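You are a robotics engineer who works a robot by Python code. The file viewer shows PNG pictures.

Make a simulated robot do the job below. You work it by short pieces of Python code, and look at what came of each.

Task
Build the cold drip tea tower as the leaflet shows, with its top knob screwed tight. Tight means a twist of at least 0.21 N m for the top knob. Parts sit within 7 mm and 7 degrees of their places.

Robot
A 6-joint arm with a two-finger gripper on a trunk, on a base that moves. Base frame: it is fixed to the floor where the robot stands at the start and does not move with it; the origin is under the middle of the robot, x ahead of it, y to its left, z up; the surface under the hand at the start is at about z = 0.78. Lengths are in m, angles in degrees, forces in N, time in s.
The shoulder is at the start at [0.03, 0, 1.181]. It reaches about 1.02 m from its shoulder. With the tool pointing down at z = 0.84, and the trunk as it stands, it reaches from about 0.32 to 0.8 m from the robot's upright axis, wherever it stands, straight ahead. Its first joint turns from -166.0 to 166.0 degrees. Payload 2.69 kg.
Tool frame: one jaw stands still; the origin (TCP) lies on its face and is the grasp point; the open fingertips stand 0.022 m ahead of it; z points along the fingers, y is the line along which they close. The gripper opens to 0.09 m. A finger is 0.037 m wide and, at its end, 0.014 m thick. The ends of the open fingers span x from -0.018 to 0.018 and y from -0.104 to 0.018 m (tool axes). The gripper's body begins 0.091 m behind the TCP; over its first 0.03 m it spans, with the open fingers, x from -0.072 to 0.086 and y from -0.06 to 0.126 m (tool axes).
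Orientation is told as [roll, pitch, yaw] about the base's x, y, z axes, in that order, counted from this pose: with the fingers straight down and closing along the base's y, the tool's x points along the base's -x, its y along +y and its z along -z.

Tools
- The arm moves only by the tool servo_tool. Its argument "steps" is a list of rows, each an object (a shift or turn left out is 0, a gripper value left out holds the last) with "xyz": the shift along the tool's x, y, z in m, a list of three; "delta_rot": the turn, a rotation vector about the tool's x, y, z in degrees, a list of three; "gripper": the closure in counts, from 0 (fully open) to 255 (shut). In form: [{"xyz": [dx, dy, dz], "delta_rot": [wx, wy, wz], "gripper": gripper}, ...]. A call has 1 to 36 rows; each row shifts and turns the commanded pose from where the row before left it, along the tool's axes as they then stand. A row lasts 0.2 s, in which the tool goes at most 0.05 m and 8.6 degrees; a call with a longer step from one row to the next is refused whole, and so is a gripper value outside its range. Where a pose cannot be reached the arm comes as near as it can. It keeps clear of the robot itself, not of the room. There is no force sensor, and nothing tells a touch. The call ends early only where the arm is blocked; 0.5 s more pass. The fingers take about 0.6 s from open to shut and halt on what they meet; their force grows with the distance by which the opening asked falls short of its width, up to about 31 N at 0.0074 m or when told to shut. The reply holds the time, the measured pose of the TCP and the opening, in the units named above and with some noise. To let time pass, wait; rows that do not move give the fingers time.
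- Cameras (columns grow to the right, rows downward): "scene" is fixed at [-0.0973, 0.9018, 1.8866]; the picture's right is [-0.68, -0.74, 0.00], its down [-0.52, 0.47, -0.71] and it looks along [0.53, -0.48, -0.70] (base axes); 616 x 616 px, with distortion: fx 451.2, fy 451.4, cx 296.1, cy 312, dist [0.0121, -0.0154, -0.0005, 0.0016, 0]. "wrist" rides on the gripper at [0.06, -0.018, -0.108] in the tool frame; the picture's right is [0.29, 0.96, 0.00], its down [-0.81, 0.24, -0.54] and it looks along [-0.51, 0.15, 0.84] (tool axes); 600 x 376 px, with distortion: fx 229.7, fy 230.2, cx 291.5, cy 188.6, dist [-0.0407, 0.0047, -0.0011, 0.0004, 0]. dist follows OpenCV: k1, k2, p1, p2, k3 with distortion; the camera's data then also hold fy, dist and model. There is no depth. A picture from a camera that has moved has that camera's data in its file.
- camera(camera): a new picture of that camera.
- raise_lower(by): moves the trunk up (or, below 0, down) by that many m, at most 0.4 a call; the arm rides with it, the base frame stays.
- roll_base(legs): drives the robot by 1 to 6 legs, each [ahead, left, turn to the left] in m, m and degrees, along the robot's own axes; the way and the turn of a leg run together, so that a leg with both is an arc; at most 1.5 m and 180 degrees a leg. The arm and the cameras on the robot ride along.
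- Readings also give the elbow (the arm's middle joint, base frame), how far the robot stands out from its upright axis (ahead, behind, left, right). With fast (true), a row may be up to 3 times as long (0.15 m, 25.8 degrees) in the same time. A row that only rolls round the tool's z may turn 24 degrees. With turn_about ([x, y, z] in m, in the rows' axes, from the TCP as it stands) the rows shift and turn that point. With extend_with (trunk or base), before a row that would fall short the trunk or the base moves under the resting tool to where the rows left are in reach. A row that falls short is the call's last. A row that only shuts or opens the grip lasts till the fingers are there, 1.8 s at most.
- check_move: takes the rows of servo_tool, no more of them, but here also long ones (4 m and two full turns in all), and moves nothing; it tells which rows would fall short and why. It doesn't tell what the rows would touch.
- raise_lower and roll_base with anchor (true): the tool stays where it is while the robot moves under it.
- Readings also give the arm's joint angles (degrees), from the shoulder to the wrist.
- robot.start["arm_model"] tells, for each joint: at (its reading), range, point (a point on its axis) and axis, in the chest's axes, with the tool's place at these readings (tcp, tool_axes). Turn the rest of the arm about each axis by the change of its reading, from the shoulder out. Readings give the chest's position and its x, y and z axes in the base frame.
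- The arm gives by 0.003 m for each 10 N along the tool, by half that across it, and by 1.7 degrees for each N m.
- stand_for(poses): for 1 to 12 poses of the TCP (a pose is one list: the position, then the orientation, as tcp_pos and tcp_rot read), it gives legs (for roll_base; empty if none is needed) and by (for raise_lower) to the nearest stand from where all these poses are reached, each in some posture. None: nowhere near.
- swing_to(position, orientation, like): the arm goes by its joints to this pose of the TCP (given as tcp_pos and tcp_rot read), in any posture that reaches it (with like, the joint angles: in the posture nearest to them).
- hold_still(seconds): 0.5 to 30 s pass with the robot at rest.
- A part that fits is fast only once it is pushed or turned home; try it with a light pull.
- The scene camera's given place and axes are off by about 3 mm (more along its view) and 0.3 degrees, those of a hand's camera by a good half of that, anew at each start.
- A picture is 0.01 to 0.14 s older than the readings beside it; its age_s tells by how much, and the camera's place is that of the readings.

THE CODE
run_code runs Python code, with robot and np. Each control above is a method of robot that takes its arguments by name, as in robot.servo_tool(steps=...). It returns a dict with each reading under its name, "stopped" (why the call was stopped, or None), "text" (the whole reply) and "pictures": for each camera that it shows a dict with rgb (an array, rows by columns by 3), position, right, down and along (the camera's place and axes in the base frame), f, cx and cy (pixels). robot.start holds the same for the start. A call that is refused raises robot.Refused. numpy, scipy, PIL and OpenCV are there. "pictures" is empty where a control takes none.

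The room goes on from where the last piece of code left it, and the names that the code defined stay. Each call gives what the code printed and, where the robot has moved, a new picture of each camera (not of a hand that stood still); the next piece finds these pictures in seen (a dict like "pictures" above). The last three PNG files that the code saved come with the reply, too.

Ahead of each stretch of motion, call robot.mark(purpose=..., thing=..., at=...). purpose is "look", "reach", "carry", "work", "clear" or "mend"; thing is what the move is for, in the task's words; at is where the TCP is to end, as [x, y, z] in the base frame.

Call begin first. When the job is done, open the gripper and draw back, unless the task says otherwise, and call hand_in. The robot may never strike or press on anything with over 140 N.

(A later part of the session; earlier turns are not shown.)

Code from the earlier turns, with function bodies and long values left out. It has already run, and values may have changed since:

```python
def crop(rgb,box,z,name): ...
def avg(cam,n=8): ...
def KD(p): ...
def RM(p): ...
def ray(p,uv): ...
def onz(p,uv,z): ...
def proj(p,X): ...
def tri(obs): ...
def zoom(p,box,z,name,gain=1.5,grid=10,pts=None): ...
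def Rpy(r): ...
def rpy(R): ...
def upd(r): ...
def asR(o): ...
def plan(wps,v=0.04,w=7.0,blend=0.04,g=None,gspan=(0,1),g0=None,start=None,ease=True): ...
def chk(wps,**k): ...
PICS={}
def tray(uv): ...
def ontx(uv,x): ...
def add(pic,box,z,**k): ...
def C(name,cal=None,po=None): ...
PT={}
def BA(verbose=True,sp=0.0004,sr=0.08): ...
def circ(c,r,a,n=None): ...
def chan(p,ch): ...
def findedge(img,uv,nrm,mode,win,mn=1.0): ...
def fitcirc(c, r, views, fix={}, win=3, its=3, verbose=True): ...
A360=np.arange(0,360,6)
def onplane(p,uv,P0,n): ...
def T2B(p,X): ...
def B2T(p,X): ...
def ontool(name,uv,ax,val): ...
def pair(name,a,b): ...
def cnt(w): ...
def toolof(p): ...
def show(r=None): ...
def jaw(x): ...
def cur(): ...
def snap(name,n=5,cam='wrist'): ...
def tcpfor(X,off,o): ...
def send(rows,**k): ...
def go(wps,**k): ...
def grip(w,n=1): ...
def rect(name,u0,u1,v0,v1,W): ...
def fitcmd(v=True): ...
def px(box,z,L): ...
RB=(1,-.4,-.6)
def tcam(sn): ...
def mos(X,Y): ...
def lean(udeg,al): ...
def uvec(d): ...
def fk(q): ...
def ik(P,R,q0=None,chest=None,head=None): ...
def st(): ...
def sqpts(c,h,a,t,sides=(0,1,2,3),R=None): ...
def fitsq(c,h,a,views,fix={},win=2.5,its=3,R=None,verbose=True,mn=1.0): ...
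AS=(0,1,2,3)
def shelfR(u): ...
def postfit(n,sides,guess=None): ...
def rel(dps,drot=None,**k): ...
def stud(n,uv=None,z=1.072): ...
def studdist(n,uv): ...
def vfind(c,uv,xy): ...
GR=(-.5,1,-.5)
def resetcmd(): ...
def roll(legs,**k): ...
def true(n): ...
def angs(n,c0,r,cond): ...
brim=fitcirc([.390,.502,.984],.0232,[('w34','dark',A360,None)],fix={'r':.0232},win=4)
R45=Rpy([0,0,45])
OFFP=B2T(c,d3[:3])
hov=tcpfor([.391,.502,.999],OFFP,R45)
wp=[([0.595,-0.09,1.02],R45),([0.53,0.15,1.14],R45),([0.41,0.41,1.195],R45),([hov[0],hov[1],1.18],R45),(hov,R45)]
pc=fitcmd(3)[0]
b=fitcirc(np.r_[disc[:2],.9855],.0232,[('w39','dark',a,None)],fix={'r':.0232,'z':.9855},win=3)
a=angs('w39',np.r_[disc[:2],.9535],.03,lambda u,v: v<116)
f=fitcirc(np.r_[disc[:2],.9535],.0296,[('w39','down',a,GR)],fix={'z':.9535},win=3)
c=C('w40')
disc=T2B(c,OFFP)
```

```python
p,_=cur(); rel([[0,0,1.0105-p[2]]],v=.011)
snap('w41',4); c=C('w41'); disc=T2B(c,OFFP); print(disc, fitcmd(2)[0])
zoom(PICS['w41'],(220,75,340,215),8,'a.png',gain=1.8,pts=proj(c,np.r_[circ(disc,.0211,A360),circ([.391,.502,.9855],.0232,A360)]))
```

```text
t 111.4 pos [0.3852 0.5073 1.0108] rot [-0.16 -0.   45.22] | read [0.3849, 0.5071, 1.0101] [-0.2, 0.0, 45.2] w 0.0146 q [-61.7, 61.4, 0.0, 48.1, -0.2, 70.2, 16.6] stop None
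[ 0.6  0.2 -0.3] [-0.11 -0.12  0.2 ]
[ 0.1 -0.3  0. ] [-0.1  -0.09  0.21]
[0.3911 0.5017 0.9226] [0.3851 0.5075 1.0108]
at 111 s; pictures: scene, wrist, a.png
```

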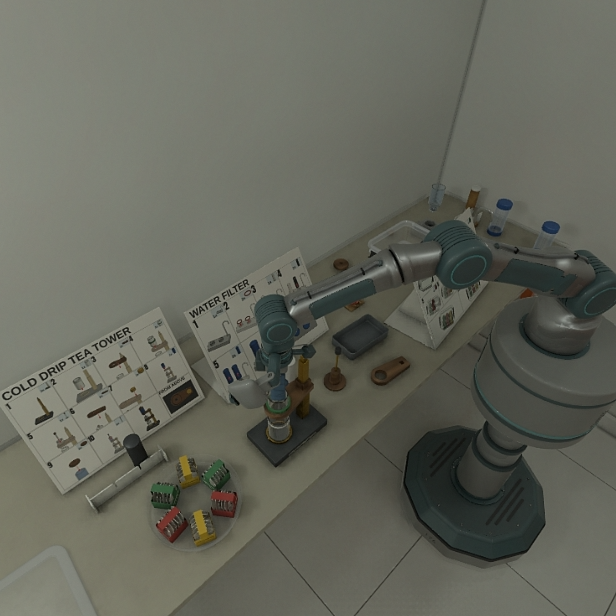

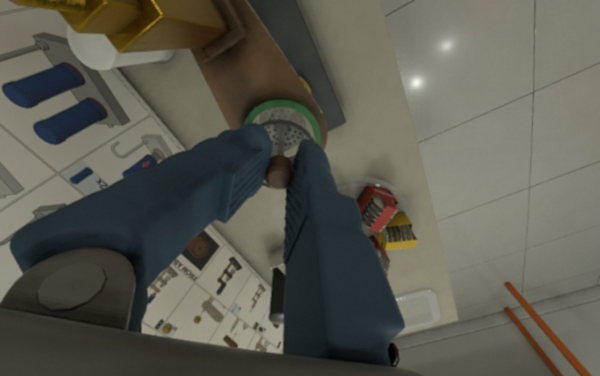

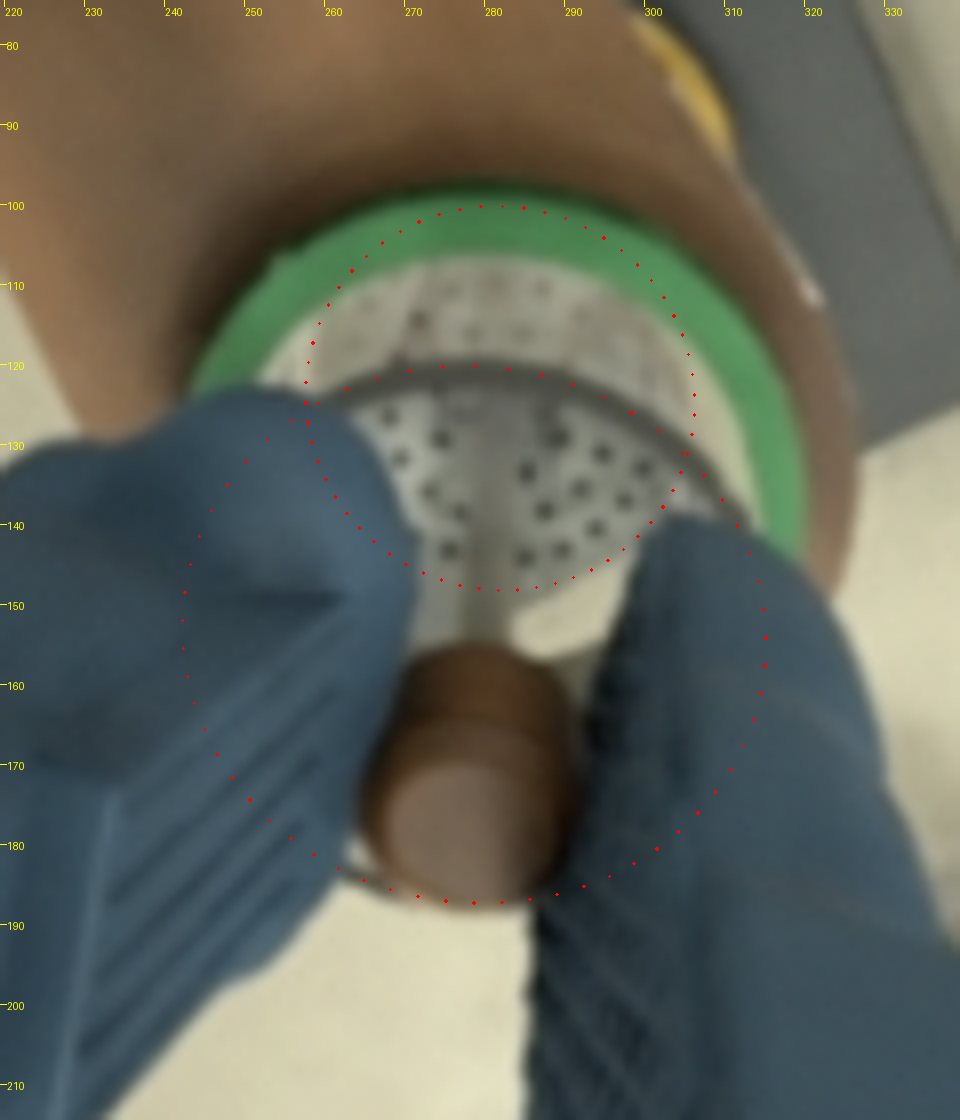

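```python
send([{'xyz':[0,0,.0015]}])
robot.mark(purpose='clear',thing='press',at=[0.375,0.51,1.11])
grip(0.032)
p,R=cur()
go([(p+R@[0,.004,-.02],R),(p+R@[0,.008,-.10],R)],v=.035,blend=.01)
snap('w42',5); snap('s42',6,'scene'); c=C('w42')
zoom(PICS['w42'],(220,50,330,160),9,'a.png',gain=1.8,grid=10)
zoom(PICS['s42'],(250,365,320,435),13,'b.png',gain=1.8,grid=5)
hs=fitcirc(PT['hole1'],.017,[('w24','up',A360,RB),('w35','up',A360,RB),('s0','up',A360,RB)])
zoom(PICS['w24'],(55,35,160,110),12,'c.png',gain=1.8,grid=10,pts=proj(C('w24'),np.r_[circ(hs[:3],hs[3],A360),circ(hs[:3],.027,A360)]))
```

```text
t 112.6 pos [0.3856 0.5079 1.0104] rot [-0.2   0.06 45.18] | read [0.3863, 0.5077, 1.0097] [-0.2, 0.1, 45.2] w 0.0323 q [-61.7, 61.9, 0.0, 47.5, -0.2, 70.6, 16.5] stop None
t 114.0 pos [0.3786 0.5137 1.1093] rot [-0.17  0.06 45.16] | read [0.3792, 0.513, 1.1095] [-0.2, 0.1, 45.2] w 0.0323 q [-62.4, 58.9, 0.0, 37.9, -0.2, 83.0, 17.2] stop None
circle [0.3377 0.1462 0.7964 0.0183] rms 0.32 n [58, 60, 40]
at 114 s; pictures: scene, wrist, a.png, b.png, c.png
```

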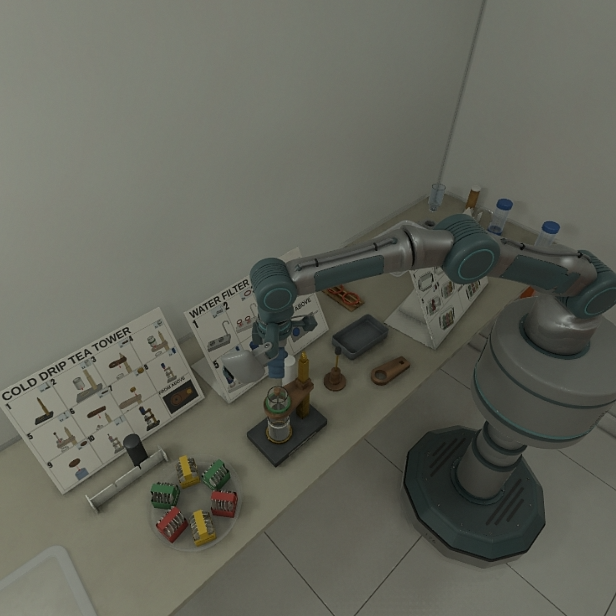

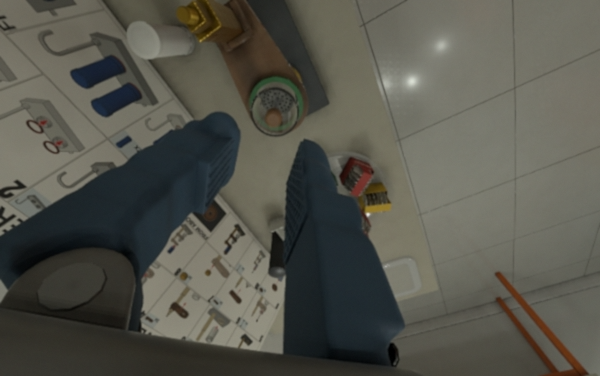

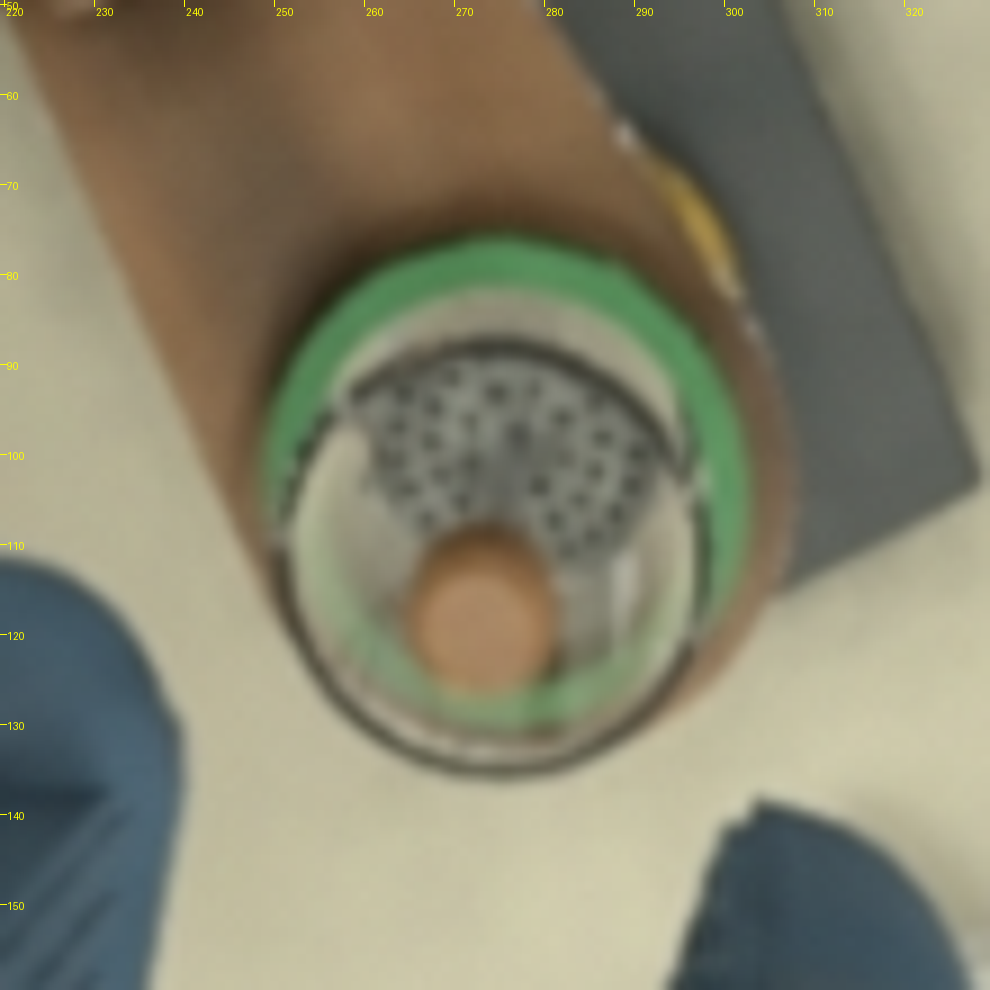

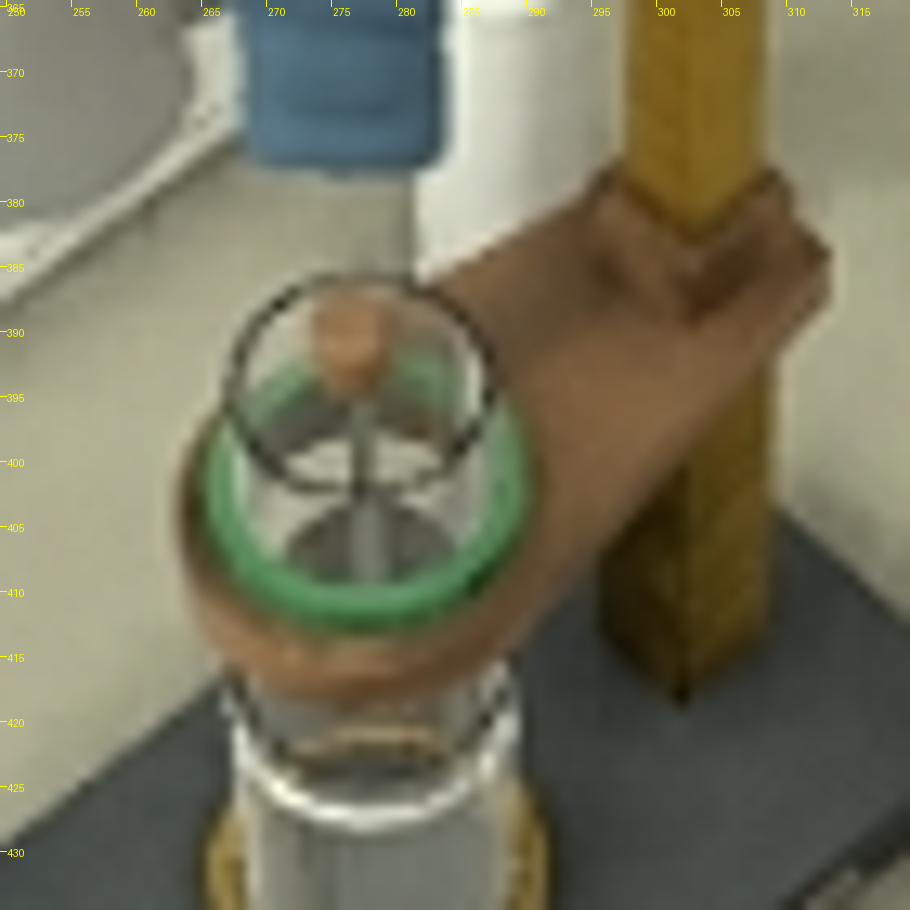

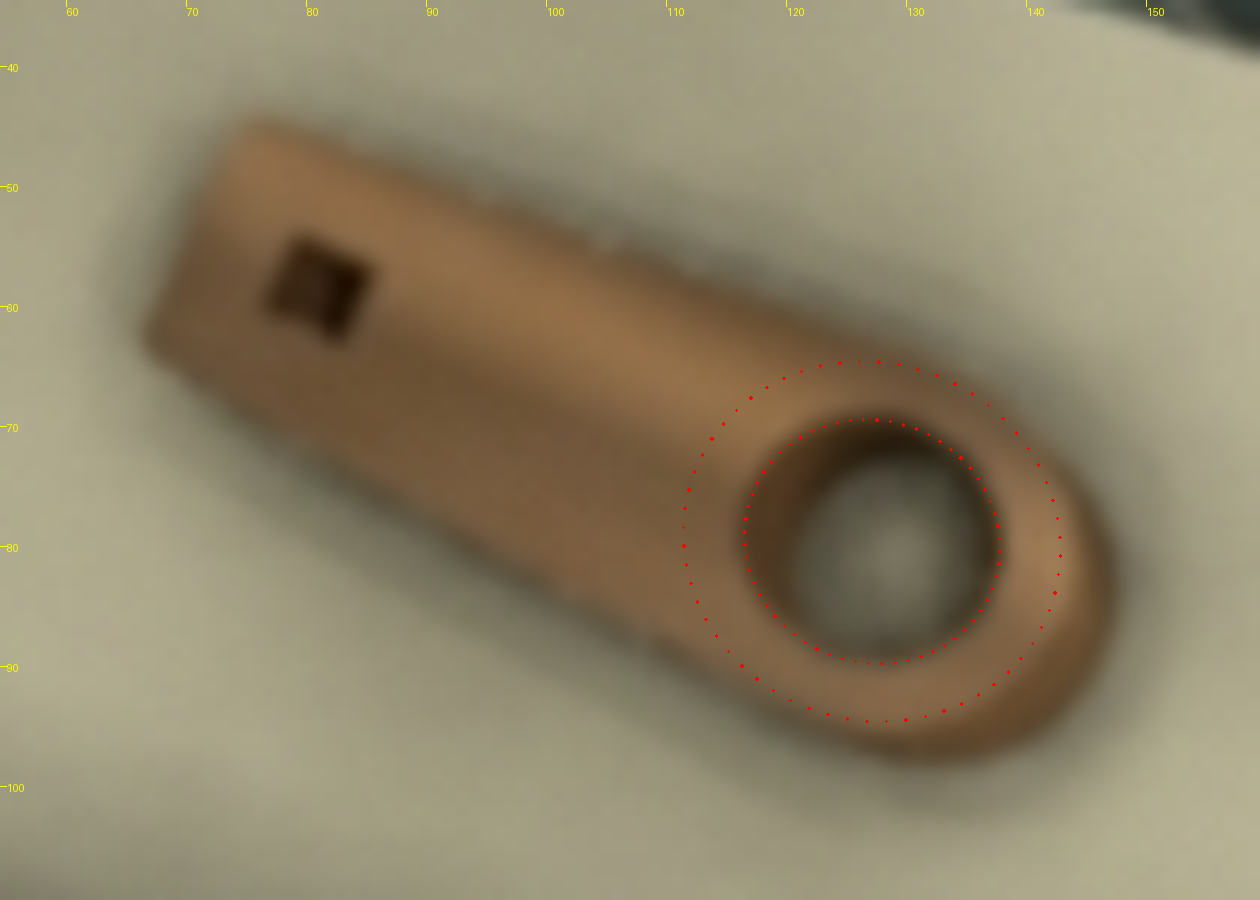

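```python
print('press knob top',tri([(C('w42'),px((220,50),9,(478,628))),(C('s42'),px((250,365),13,(350,322)))]))
print('basket rim',tri([(C('w42'),px((220,50),9,(495,558))),(C('s42'),px((250,365),13,(362,383)))]))
SQ=PT['sq1'].copy(); ax=np.degrees(np.arctan2(*(hs[:2]-SQ[:2])[::-1])); print(ax)
Ru=Rpy([0,0,ax+5.6])
Gu=SQ+uvec(ax)*.04+uvec(ax+90)*(.0241+.002); Gu[2]=.8045; print(Gu)
robot.mark(purpose='reach',thing='upper shelf',at=Gu.tolist())
wp=[([0.33,0.47,1.13],[0,0,50]),([0.305,0.28,1.10],[0,0,68]),(Gu+[0,0.02,.17],Ru),(Gu+[0,0,.05],Ru)]
chk(wp,v=.045)
go(wp,v=.045,g=cnt(.062),start=st())
snap('w43',5)
zoom(PICS['w43'],(170,20,380,250),5,'a.png',gain=2,grid=10)
```

```text
press knob top (array([0.3921, 0.504 , 1.0023]), [array([-0.3,  0.5]), array([0.2, 0.1])])
basket rim (array([0.3908, 0.5025, 0.983 ]), [array([-0.4,  0.8]), array([0.3, 0.1])])
80.42498224834732
[0.3044 0.1062 0.8045]
15 every row is in reach
t 118.1 pos [0.3061 0.1059 0.8532] rot [ 0.13 -0.06 86.05] | read [0.3057, 0.106, 0.8525] [0.0, -0.1, 86.0] w 0.0624 q [-42.7, 41.1, 0.0, 133.2, 0.6, 5.6, -43.9] stop None
at 118 s; pictures: scene, wrist, a.png
```

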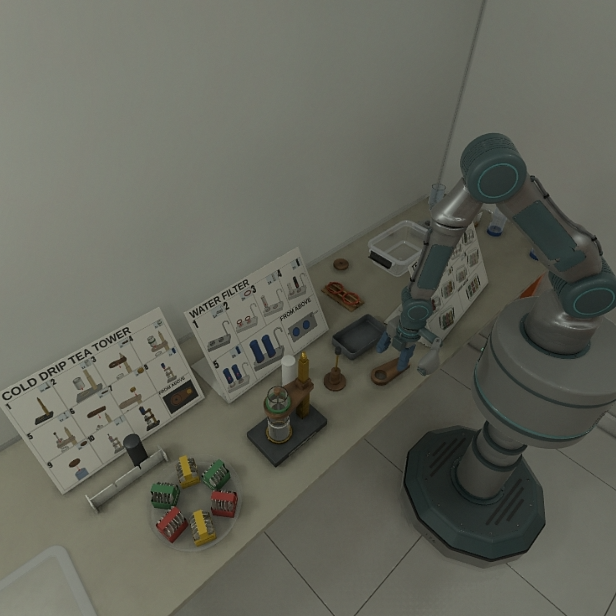

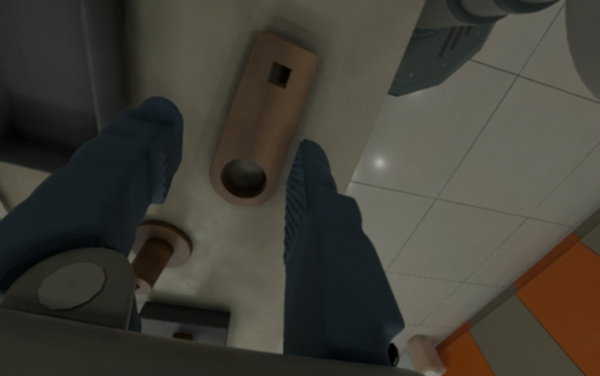

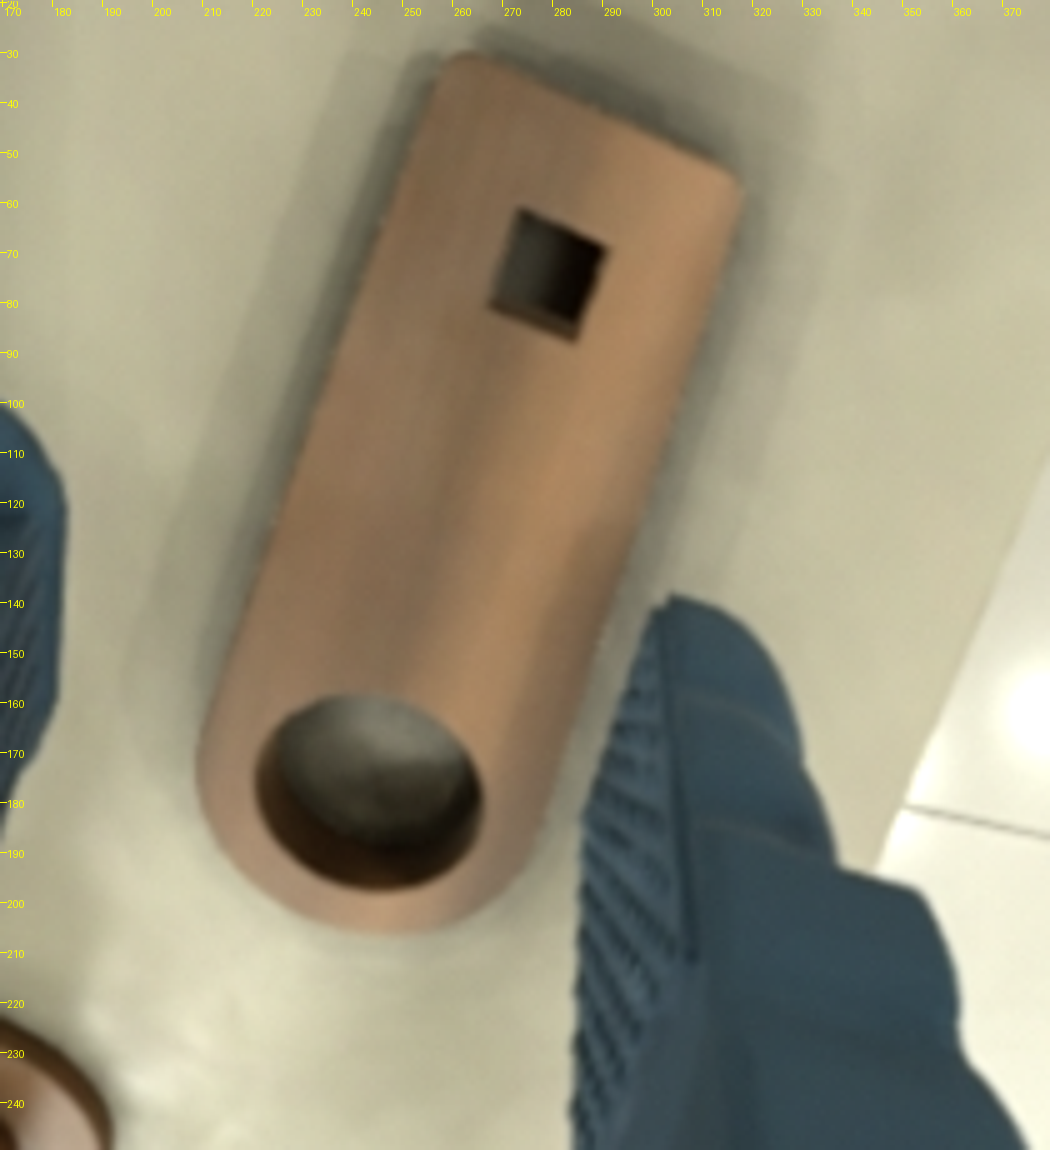

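```python
c=C('w43'); ZT=.7965
g=onz(c,px((170,20),5,(548,275)),ZT)
sq=fitsq(g,.0065,80.4,[('w43','up',AS,RB)],fix={'z':ZT})
hs=fitcirc(np.r_[hs[:2],ZT],.0183,[('w43','up',A360,RB)],fix={'z':ZT})
print('dist',np.linalg.norm(hs[:2]-sq[:2]),'axis',np.degrees(np.arctan2(*(hs[:2]-sq[:2])[::-1])))
e=onz(c,px((170,20),5,[(728,255),(655,480),(565,760)]),ZT); print(B2T(c,e))
e2=onz(c,px((170,20),5,[(420,125),(320,400),(215,700)]),ZT); print(B2T(c,e2))
print(B2T(c,sq[:3]),B2T(c,hs[:3]))
print(ik(Gu,Ru)[:2])
```

```text
square [ 0.3237  0.0626  0.7965  0.0062 80.6233] rms 0.24 n [36]
circle [0.3375 0.1463 0.7965 0.0188] rms 0.24 n [59]
dist 0.08479060823006138 axis 80.61540434431298
[[ 0.0512  0.0015  0.0574]
 [ 0.0209  0.0013  0.0574]
 [-0.0265  0.001   0.0574]]
[[ 0.0542 -0.0398  0.0572]
 [ 0.0183 -0.0464  0.0572]
 [-0.0318 -0.0553  0.0572]]
[ 0.042  -0.0204  0.0573] [-0.0424 -0.0285  0.0573]
(array([ -42.7,   49.1,    0. ,  130.7,   58.3,    0.1, -101.7]), np.True_)
at 118 s; pictures: none, as the robot has not moved
```

```python
send([{'xyz':[0,.002,.004]}]); show()
def lift(by,**k):
    r=upd(robot.raise_lower(by=by,**k)); resetcmd(); show(r); print(r['chest position'],r['trunk travel left (down, up)']); return r
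z=cur()[0][2]; lift(.8050-z)
snap('w44',4); c=C('w44')
sq2=fitsq(sq[:3],.0062,80.6,[('w44','up',AS,RB)],fix={'z':ZT},win=4)
hs2=fitcirc(hs[:3],.0188,[('w44','up',A360,RB)],fix={'r':.0188},win=4)
print(B2T(c,sq2[:3]),B2T(c,hs2[:3]))
zoom(PICS['w44'],(150,20,380,280),4.5,'a.png',gain=2.2,grid=10)
```

```text
t 118.8 pos [0.3027 0.1052 0.8493] rot [ 0.09 -0.13 86.  ] | read [0.3028, 0.1048, 0.8482] [0.0, -0.1, 86.0] w 0.0624 q [-43.1, 41.6, 0.0, 133.4, 0.6, 4.9, -43.6] stop None
t 120.0 pos [0.3032 0.1058 0.8064] rot [ 0.04 -0.09 86.07] | read [0.3036, 0.1056, 0.8053] [0.0, -0.1, 86.0] w 0.0624 q [-43.0, 41.6, 0.0, 133.3, 0.6, 5.0, -43.7] stop None
[0.0019, -0.1473, 1.1371] [-0.206, 0.334]
square [ 0.3224  0.0624  0.7965  0.0063 79.8108] rms 0.43 n [36]
circle [0.3362 0.1464 0.7965 0.0188] rms 0.30 n [60]
[ 0.0421 -0.0225  0.0109] [-0.0426 -0.0306  0.011 ]
at 120 s; pictures: scene, wrist, a.png
```

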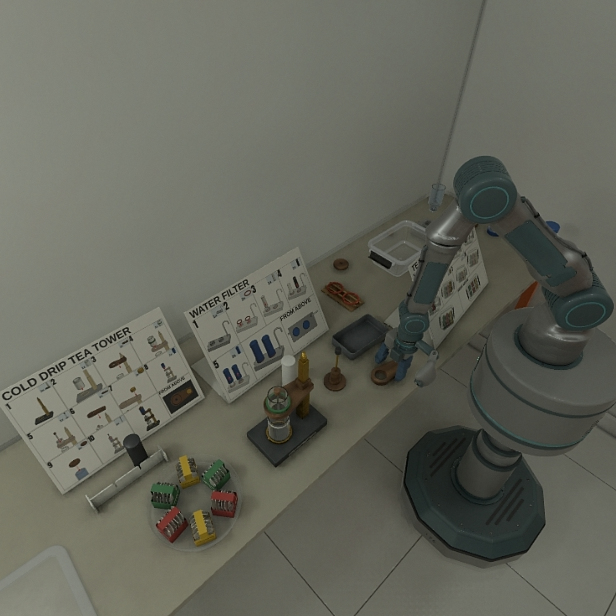

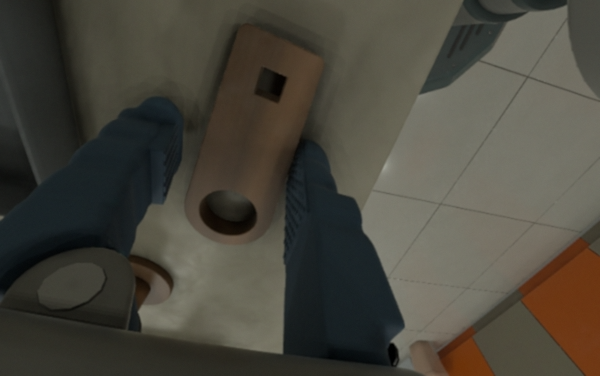

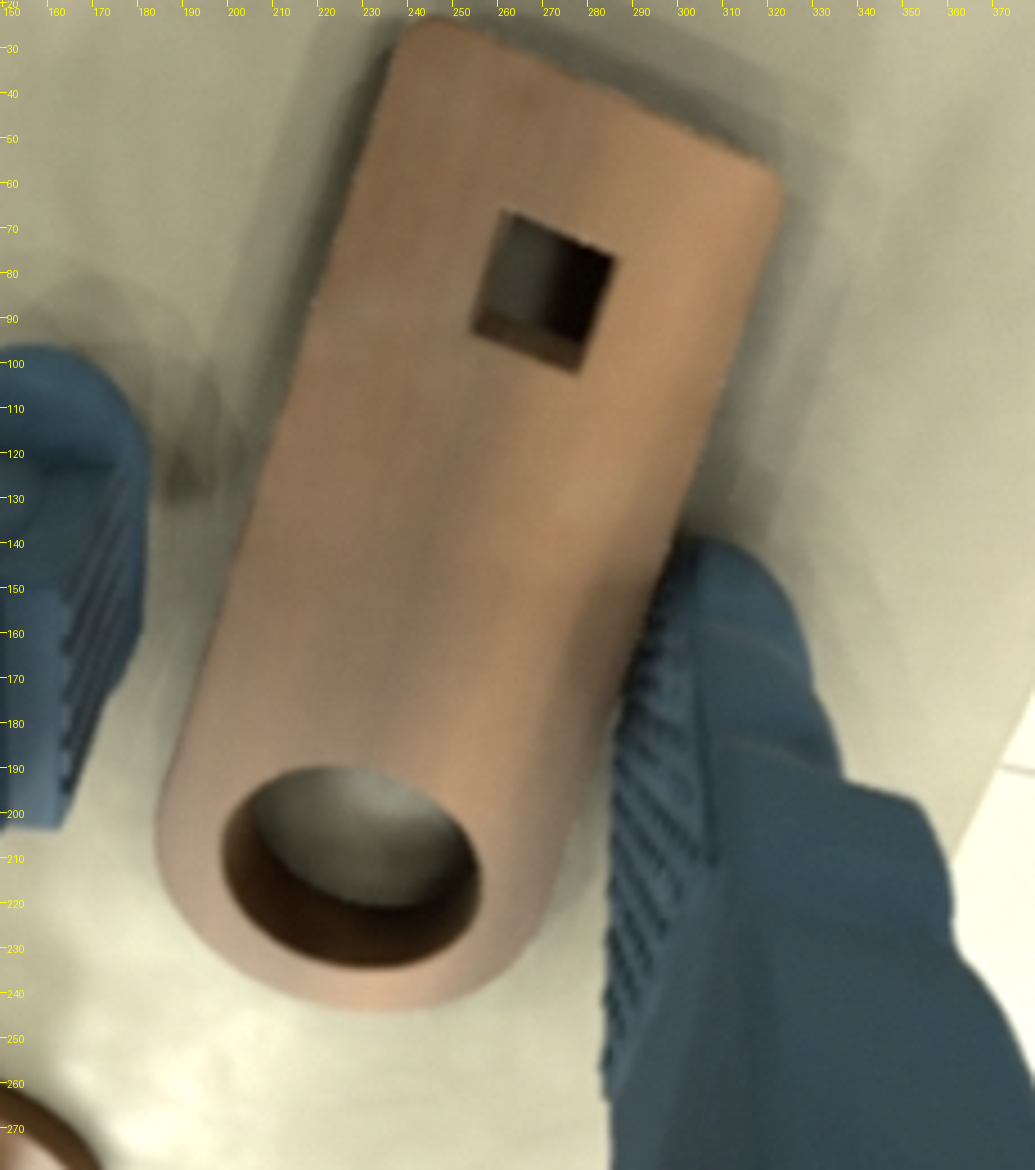

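```python
send([{'xyz':[0,-.001,.003]}]); grip(0)
snap('w45',4)
robot.mark(purpose='carry',thing='upper shelf',at=[0.37,0.46,1.066])
p,R=cur(); go([(p+[0,0,.06],R)],v=.022)
snap('w46',6)
def shelf2(n,zt=.0085):
    c=C(n); s_=fitsq(T2B(c,[.042,-.0205,zt]),.0063,rpy(c['tR'])[2]-5.5,[(n,'up',AS,RB)],fix={'z':c['tp'][2]-zt},win=4)
    h_=fitcirc(T2B(c,[-.0425,-.0285,zt]),.0188,[(n,'up',A360,RB)],fix={'r':.0188},win=4)
    print(B2T(c,s_[:3]),B2T(c,h_[:3]),np.linalg.norm(s_[:3]-h_[:3])); return s_,h_
shelf2('w45');shelf2('w46')
zoom(PICS['w45'],(150,20,380,280),4,'a.png',gain=2.2,grid=10)
zoom(PICS['w46'],(150,20,380,280),4,'b.png',gain=2.2,grid=10)
```

```text
t 121.7 pos [0.3046 0.1056 0.8027] rot [-0.08 -0.07 86.02] | read [0.3043, 0.1057, 0.8023] [-0.1, -0.1, 86.0] w 0.0513 q [-42.9, 42.2, 0.0, 133.2, -0.4, 4.5, -42.8] stop None
t 123.0 pos [0.3045 0.1052 0.8616] rot [-0.05 -0.21 86.01] | read [0.3042, 0.1051, 0.8617] [-0.1, -0.2, 86.0] w 0.0513 q [-43.0, 32.6, 0.0, 134.9, 0.1, 12.3, -43.1] stop None
square [ 0.3225  0.062   0.7945  0.0064 80.7709] rms 0.40 n [36]
circle [0.3356 0.146  0.7958 0.0188] rms 0.40 n [59]
[ 0.0422 -0.0205  0.0085] [-0.0425 -0.0277  0.0073] 0.08500515386006681
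square [ 0.3224  0.0617  0.8529  0.0065 80.9051] rms 0.24 n [36]
circle [0.3354 0.1436 0.8567 0.0188] rms 0.42 n [41]
[ 0.0424 -0.0206  0.0083] [-0.0403 -0.0279  0.0049] 0.08306998047986613
at 123 s; pictures: scene, wrist, a.png, b.png
```

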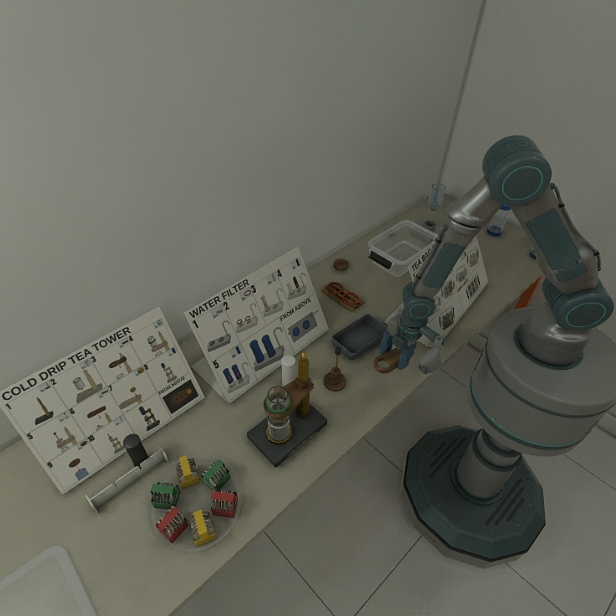

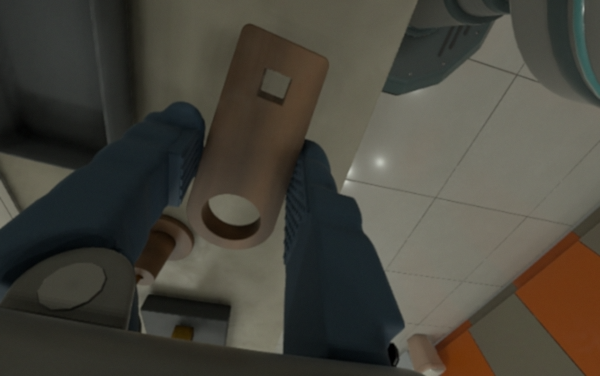

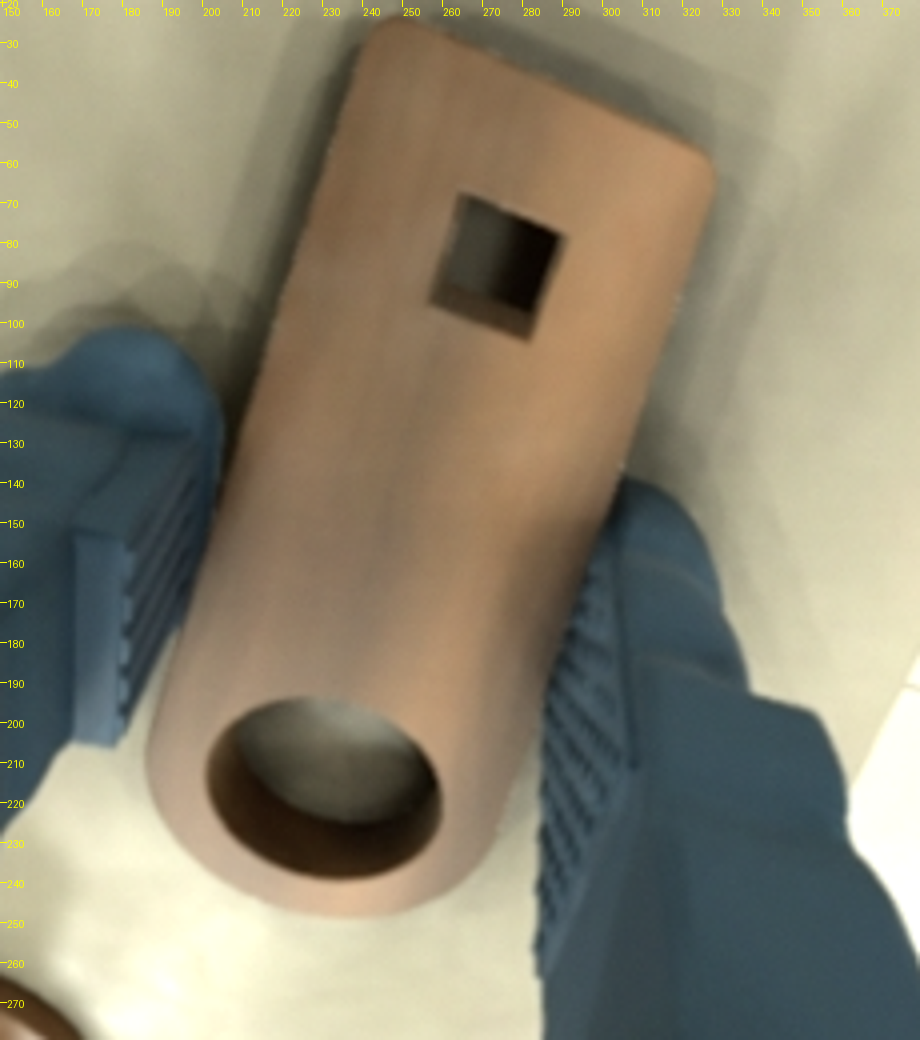

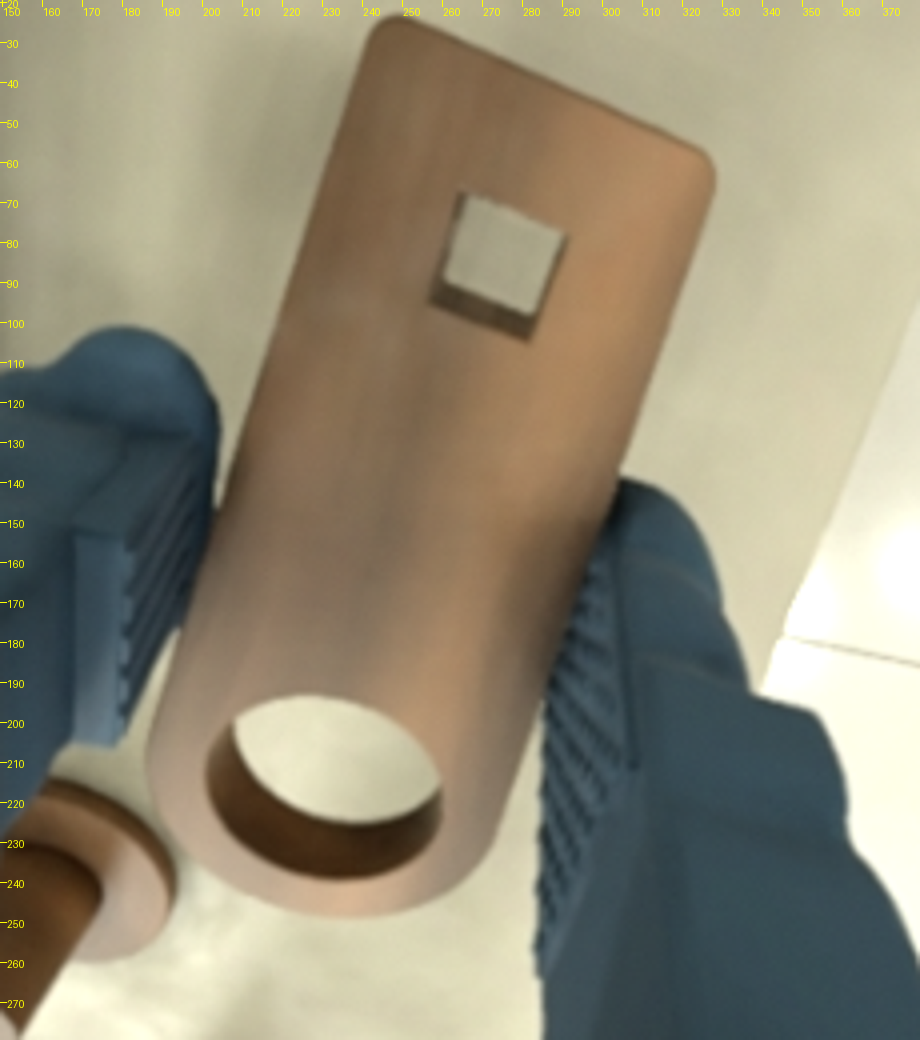

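```python
SH=np.array([.0423,-.0205,.0235]); Ru=Rpy([0,0,95.1]); POST=np.array([.3921,.4188])
hov=tcpfor(np.r_[POST,1.080],SH,Ru); print(hov)
wp=[([0.31,0.14,1.0],[0,0,88]),([0.33,0.27,1.125],[0,0,92]),([hov[0],hov[1],1.125],Ru),(hov,Ru)]
chk(wp,v=.04,blend=.025)
go(wp,v=.04,blend=.025)
snap('w47',8); c=C('w47')
hb=T2B(c,SH); print(hb)
zoom(PICS['w47'],(240,50,310,120),14,'a.png',gain=2,grid=10,pts=proj(c,np.r_[sqpts(hb,.0064,0,np.linspace(-1,1,5))[0],circ(np.r_[POST,1.071],.003,np.arange(0,360,30))]))
```

```text
[0.3679 0.4591 1.1035]
16 every row is in reach
t 126.6 pos [0.3664 0.4609 1.1032] rot [ 0.02  0.22 94.93] | read [0.3666, 0.4611, 1.1025] [0.0, 0.3, 94.9] w 0.0513 q [-61.2, 46.0, 0.0, 57.3, -0.1, 76.8, -33.7] stop None
[0.3902 0.4203 1.0806]
at 127 s; pictures: scene, wrist, a.png
```

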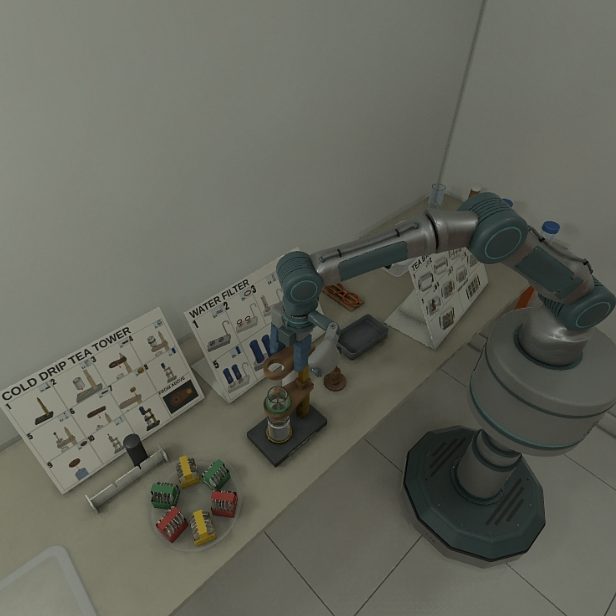

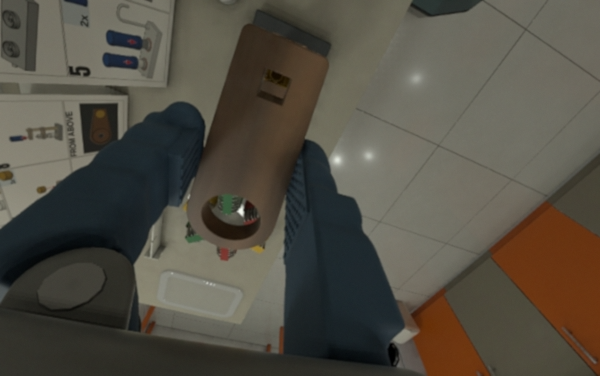

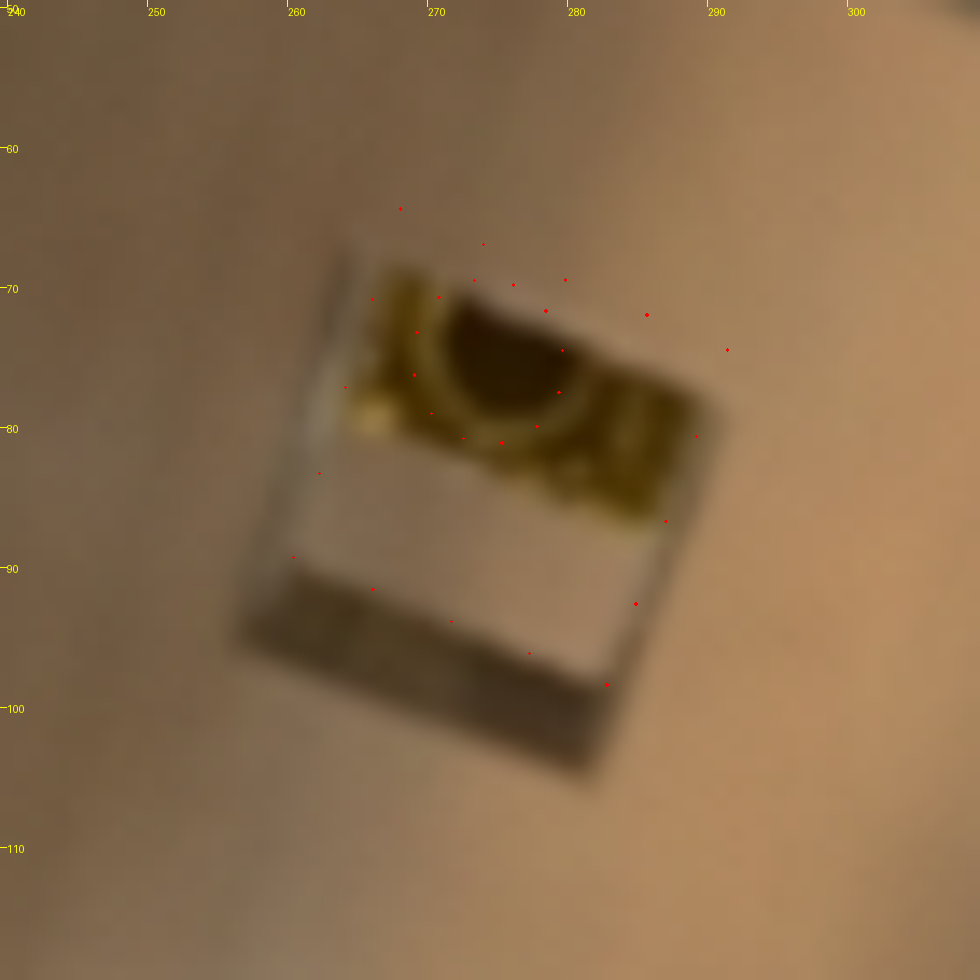

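```python
a=angs('w47',onz(c,(275.9,74.5),1.071),.0027,lambda u,v: v>73+0.37*(u-276))
sd=fitcirc(onz(c,(275.9,74.5),1.071),.0027,[('w47','up',a,None)],fix={'z':1.071,'r':.0026},win=2)
hbf=fitsq(hb,.0064,0,[('w47','down',(0,1,2),None)],fix={'z':hb[2],'h':.0063,'a':0},win=2); print(B2T(c,hbf[:3]))
d=sd[:2]-hb[:2]; print(d*1e3, fitcmd(2)[0]-cur()[0])
rel([[*(d*.9),-.004],[*(d*.9),1.0615-hb[2]]],v=.007,blend=.002)
snap('w48',8); c=C('w48'); hb=T2B(c,SH); print(hb)
zoom(PICS['w48'],(240,50,310,120),14,'a.png',gain=2.3,grid=10,pts=proj(c,np.r_[sqpts(hb,.0064,0,np.linspace(-1,1,5))[0],circ(np.r_[hb[:2],1.071],.003,np.arange(0,360,30))]))
```

```text
circle [0.3915 0.4179 1.071  0.0026] rms 0.16 n [71]
square [0.3904 0.4206 1.0806 0.0063 0.    ] rms 0.25 n [15]
[ 0.042  -0.0207  0.0235]
[ 0.2 -0.3 -1.1] [ 0.16 -0.01 -0.03]
[-1.2  0.7 -0.3] [-0.06 -0.01 -0.2 ]
[ 1.2733 -2.4253] [ 0.0012 -0.0007  0.0003]
t 128.7 pos [0.3676 0.4576 1.0856] rot [-0.02  0.15 94.92] | read [0.3677, 0.4575, 1.0847] [0.0, 0.2, 94.9] w 0.0513 q [-61.0, 46.2, 0.0, 59.7, -0.1, 74.1, -34.0] stop None
[0.3916 0.4172 1.0631]
at 129 s; pictures: scene, wrist, a.png
```

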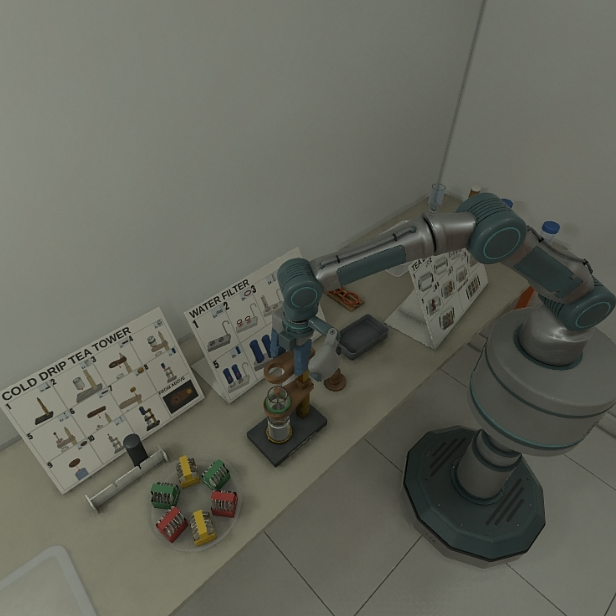

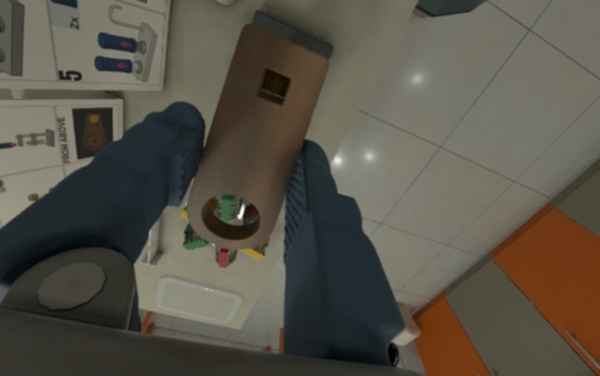

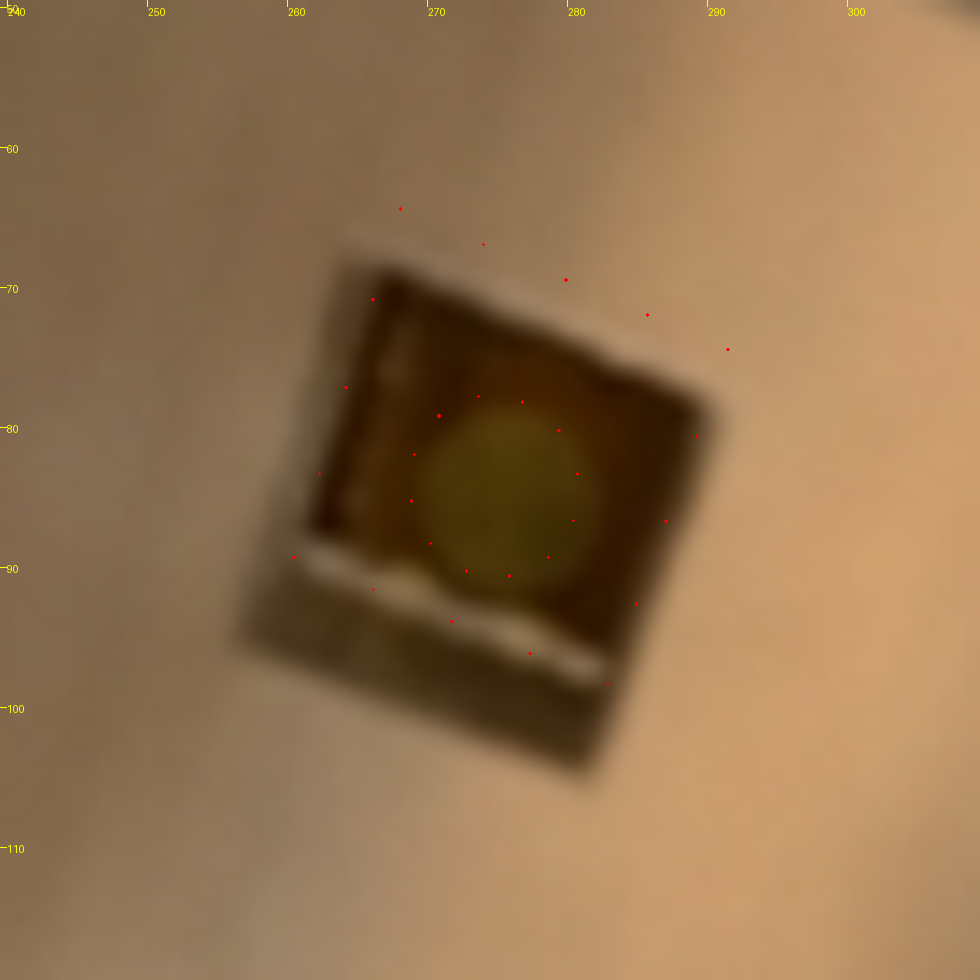

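```python
sd=fitcirc(onz(c,(275.9,85.1),1.071),.003,[('w48','down',A360,(0,1,0))],fix={'z':1.071},win=2)
d=sd[:2]-T2B(c,[.0422,-.0206,.0235])[:2]; print(d*1e3, fitcmd(2)[0]-cur()[0])
rel([[*d,-.001],[*d,-.012]],v=.004,blend=.001)
snap('w49',6); c=C('w49'); hb=T2B(c,SH); print(hb,fitcmd(2)[0]-cur()[0])
shelf2('w49')
zoom(PICS['w49'],(240,50,310,120),14,'a.png',gain=2.3,grid=10,pts=proj(c,np.r_[circ(np.r_[hb[:2],1.071],.003,np.arange(0,360,30))]))
```

```text
circle [0.3908 0.4174 1.071  0.003 ] rms 0.27 n [60]
[-0.9  0.9 -0.6] [-0.08  0.02 -0.19]
[-0.8 -0.3  0.8] [-0.01 -0.01 -0.21]
[-0.8359  0.0339] [ 0.0008  0.0003 -0.0008]
t 130.0 pos [0.3665 0.4587 1.0738] rot [-0.05  0.35 95.08] | read [0.3661, 0.4587, 1.0736] [-0.1, 0.4, 95.1] w 0.0513 q [-61.2, 46.6, 0.0, 60.9, -0.3, 72.6, -33.9] stop None
[-0.6 -0.4  0.7] [ 0.    0.01 -0.22]
[-0.8  0.7  0.9] [-0.19 -0.04 -0.06]
[0.3911 0.4183 1.0507] [ 0.0008 -0.0007 -0.0009]
square [ 0.3915  0.4184  1.0655  0.0069 90.2355] rms 0.42 n [27]
circle [0.3909 0.5022 1.0683 0.0188] rms 0.34 n [39]
[ 0.0422 -0.021   0.0087] [-0.0413 -0.0277  0.0055] 0.08384579865390884
at 130 s; pictures: scene, wrist, a.png
```

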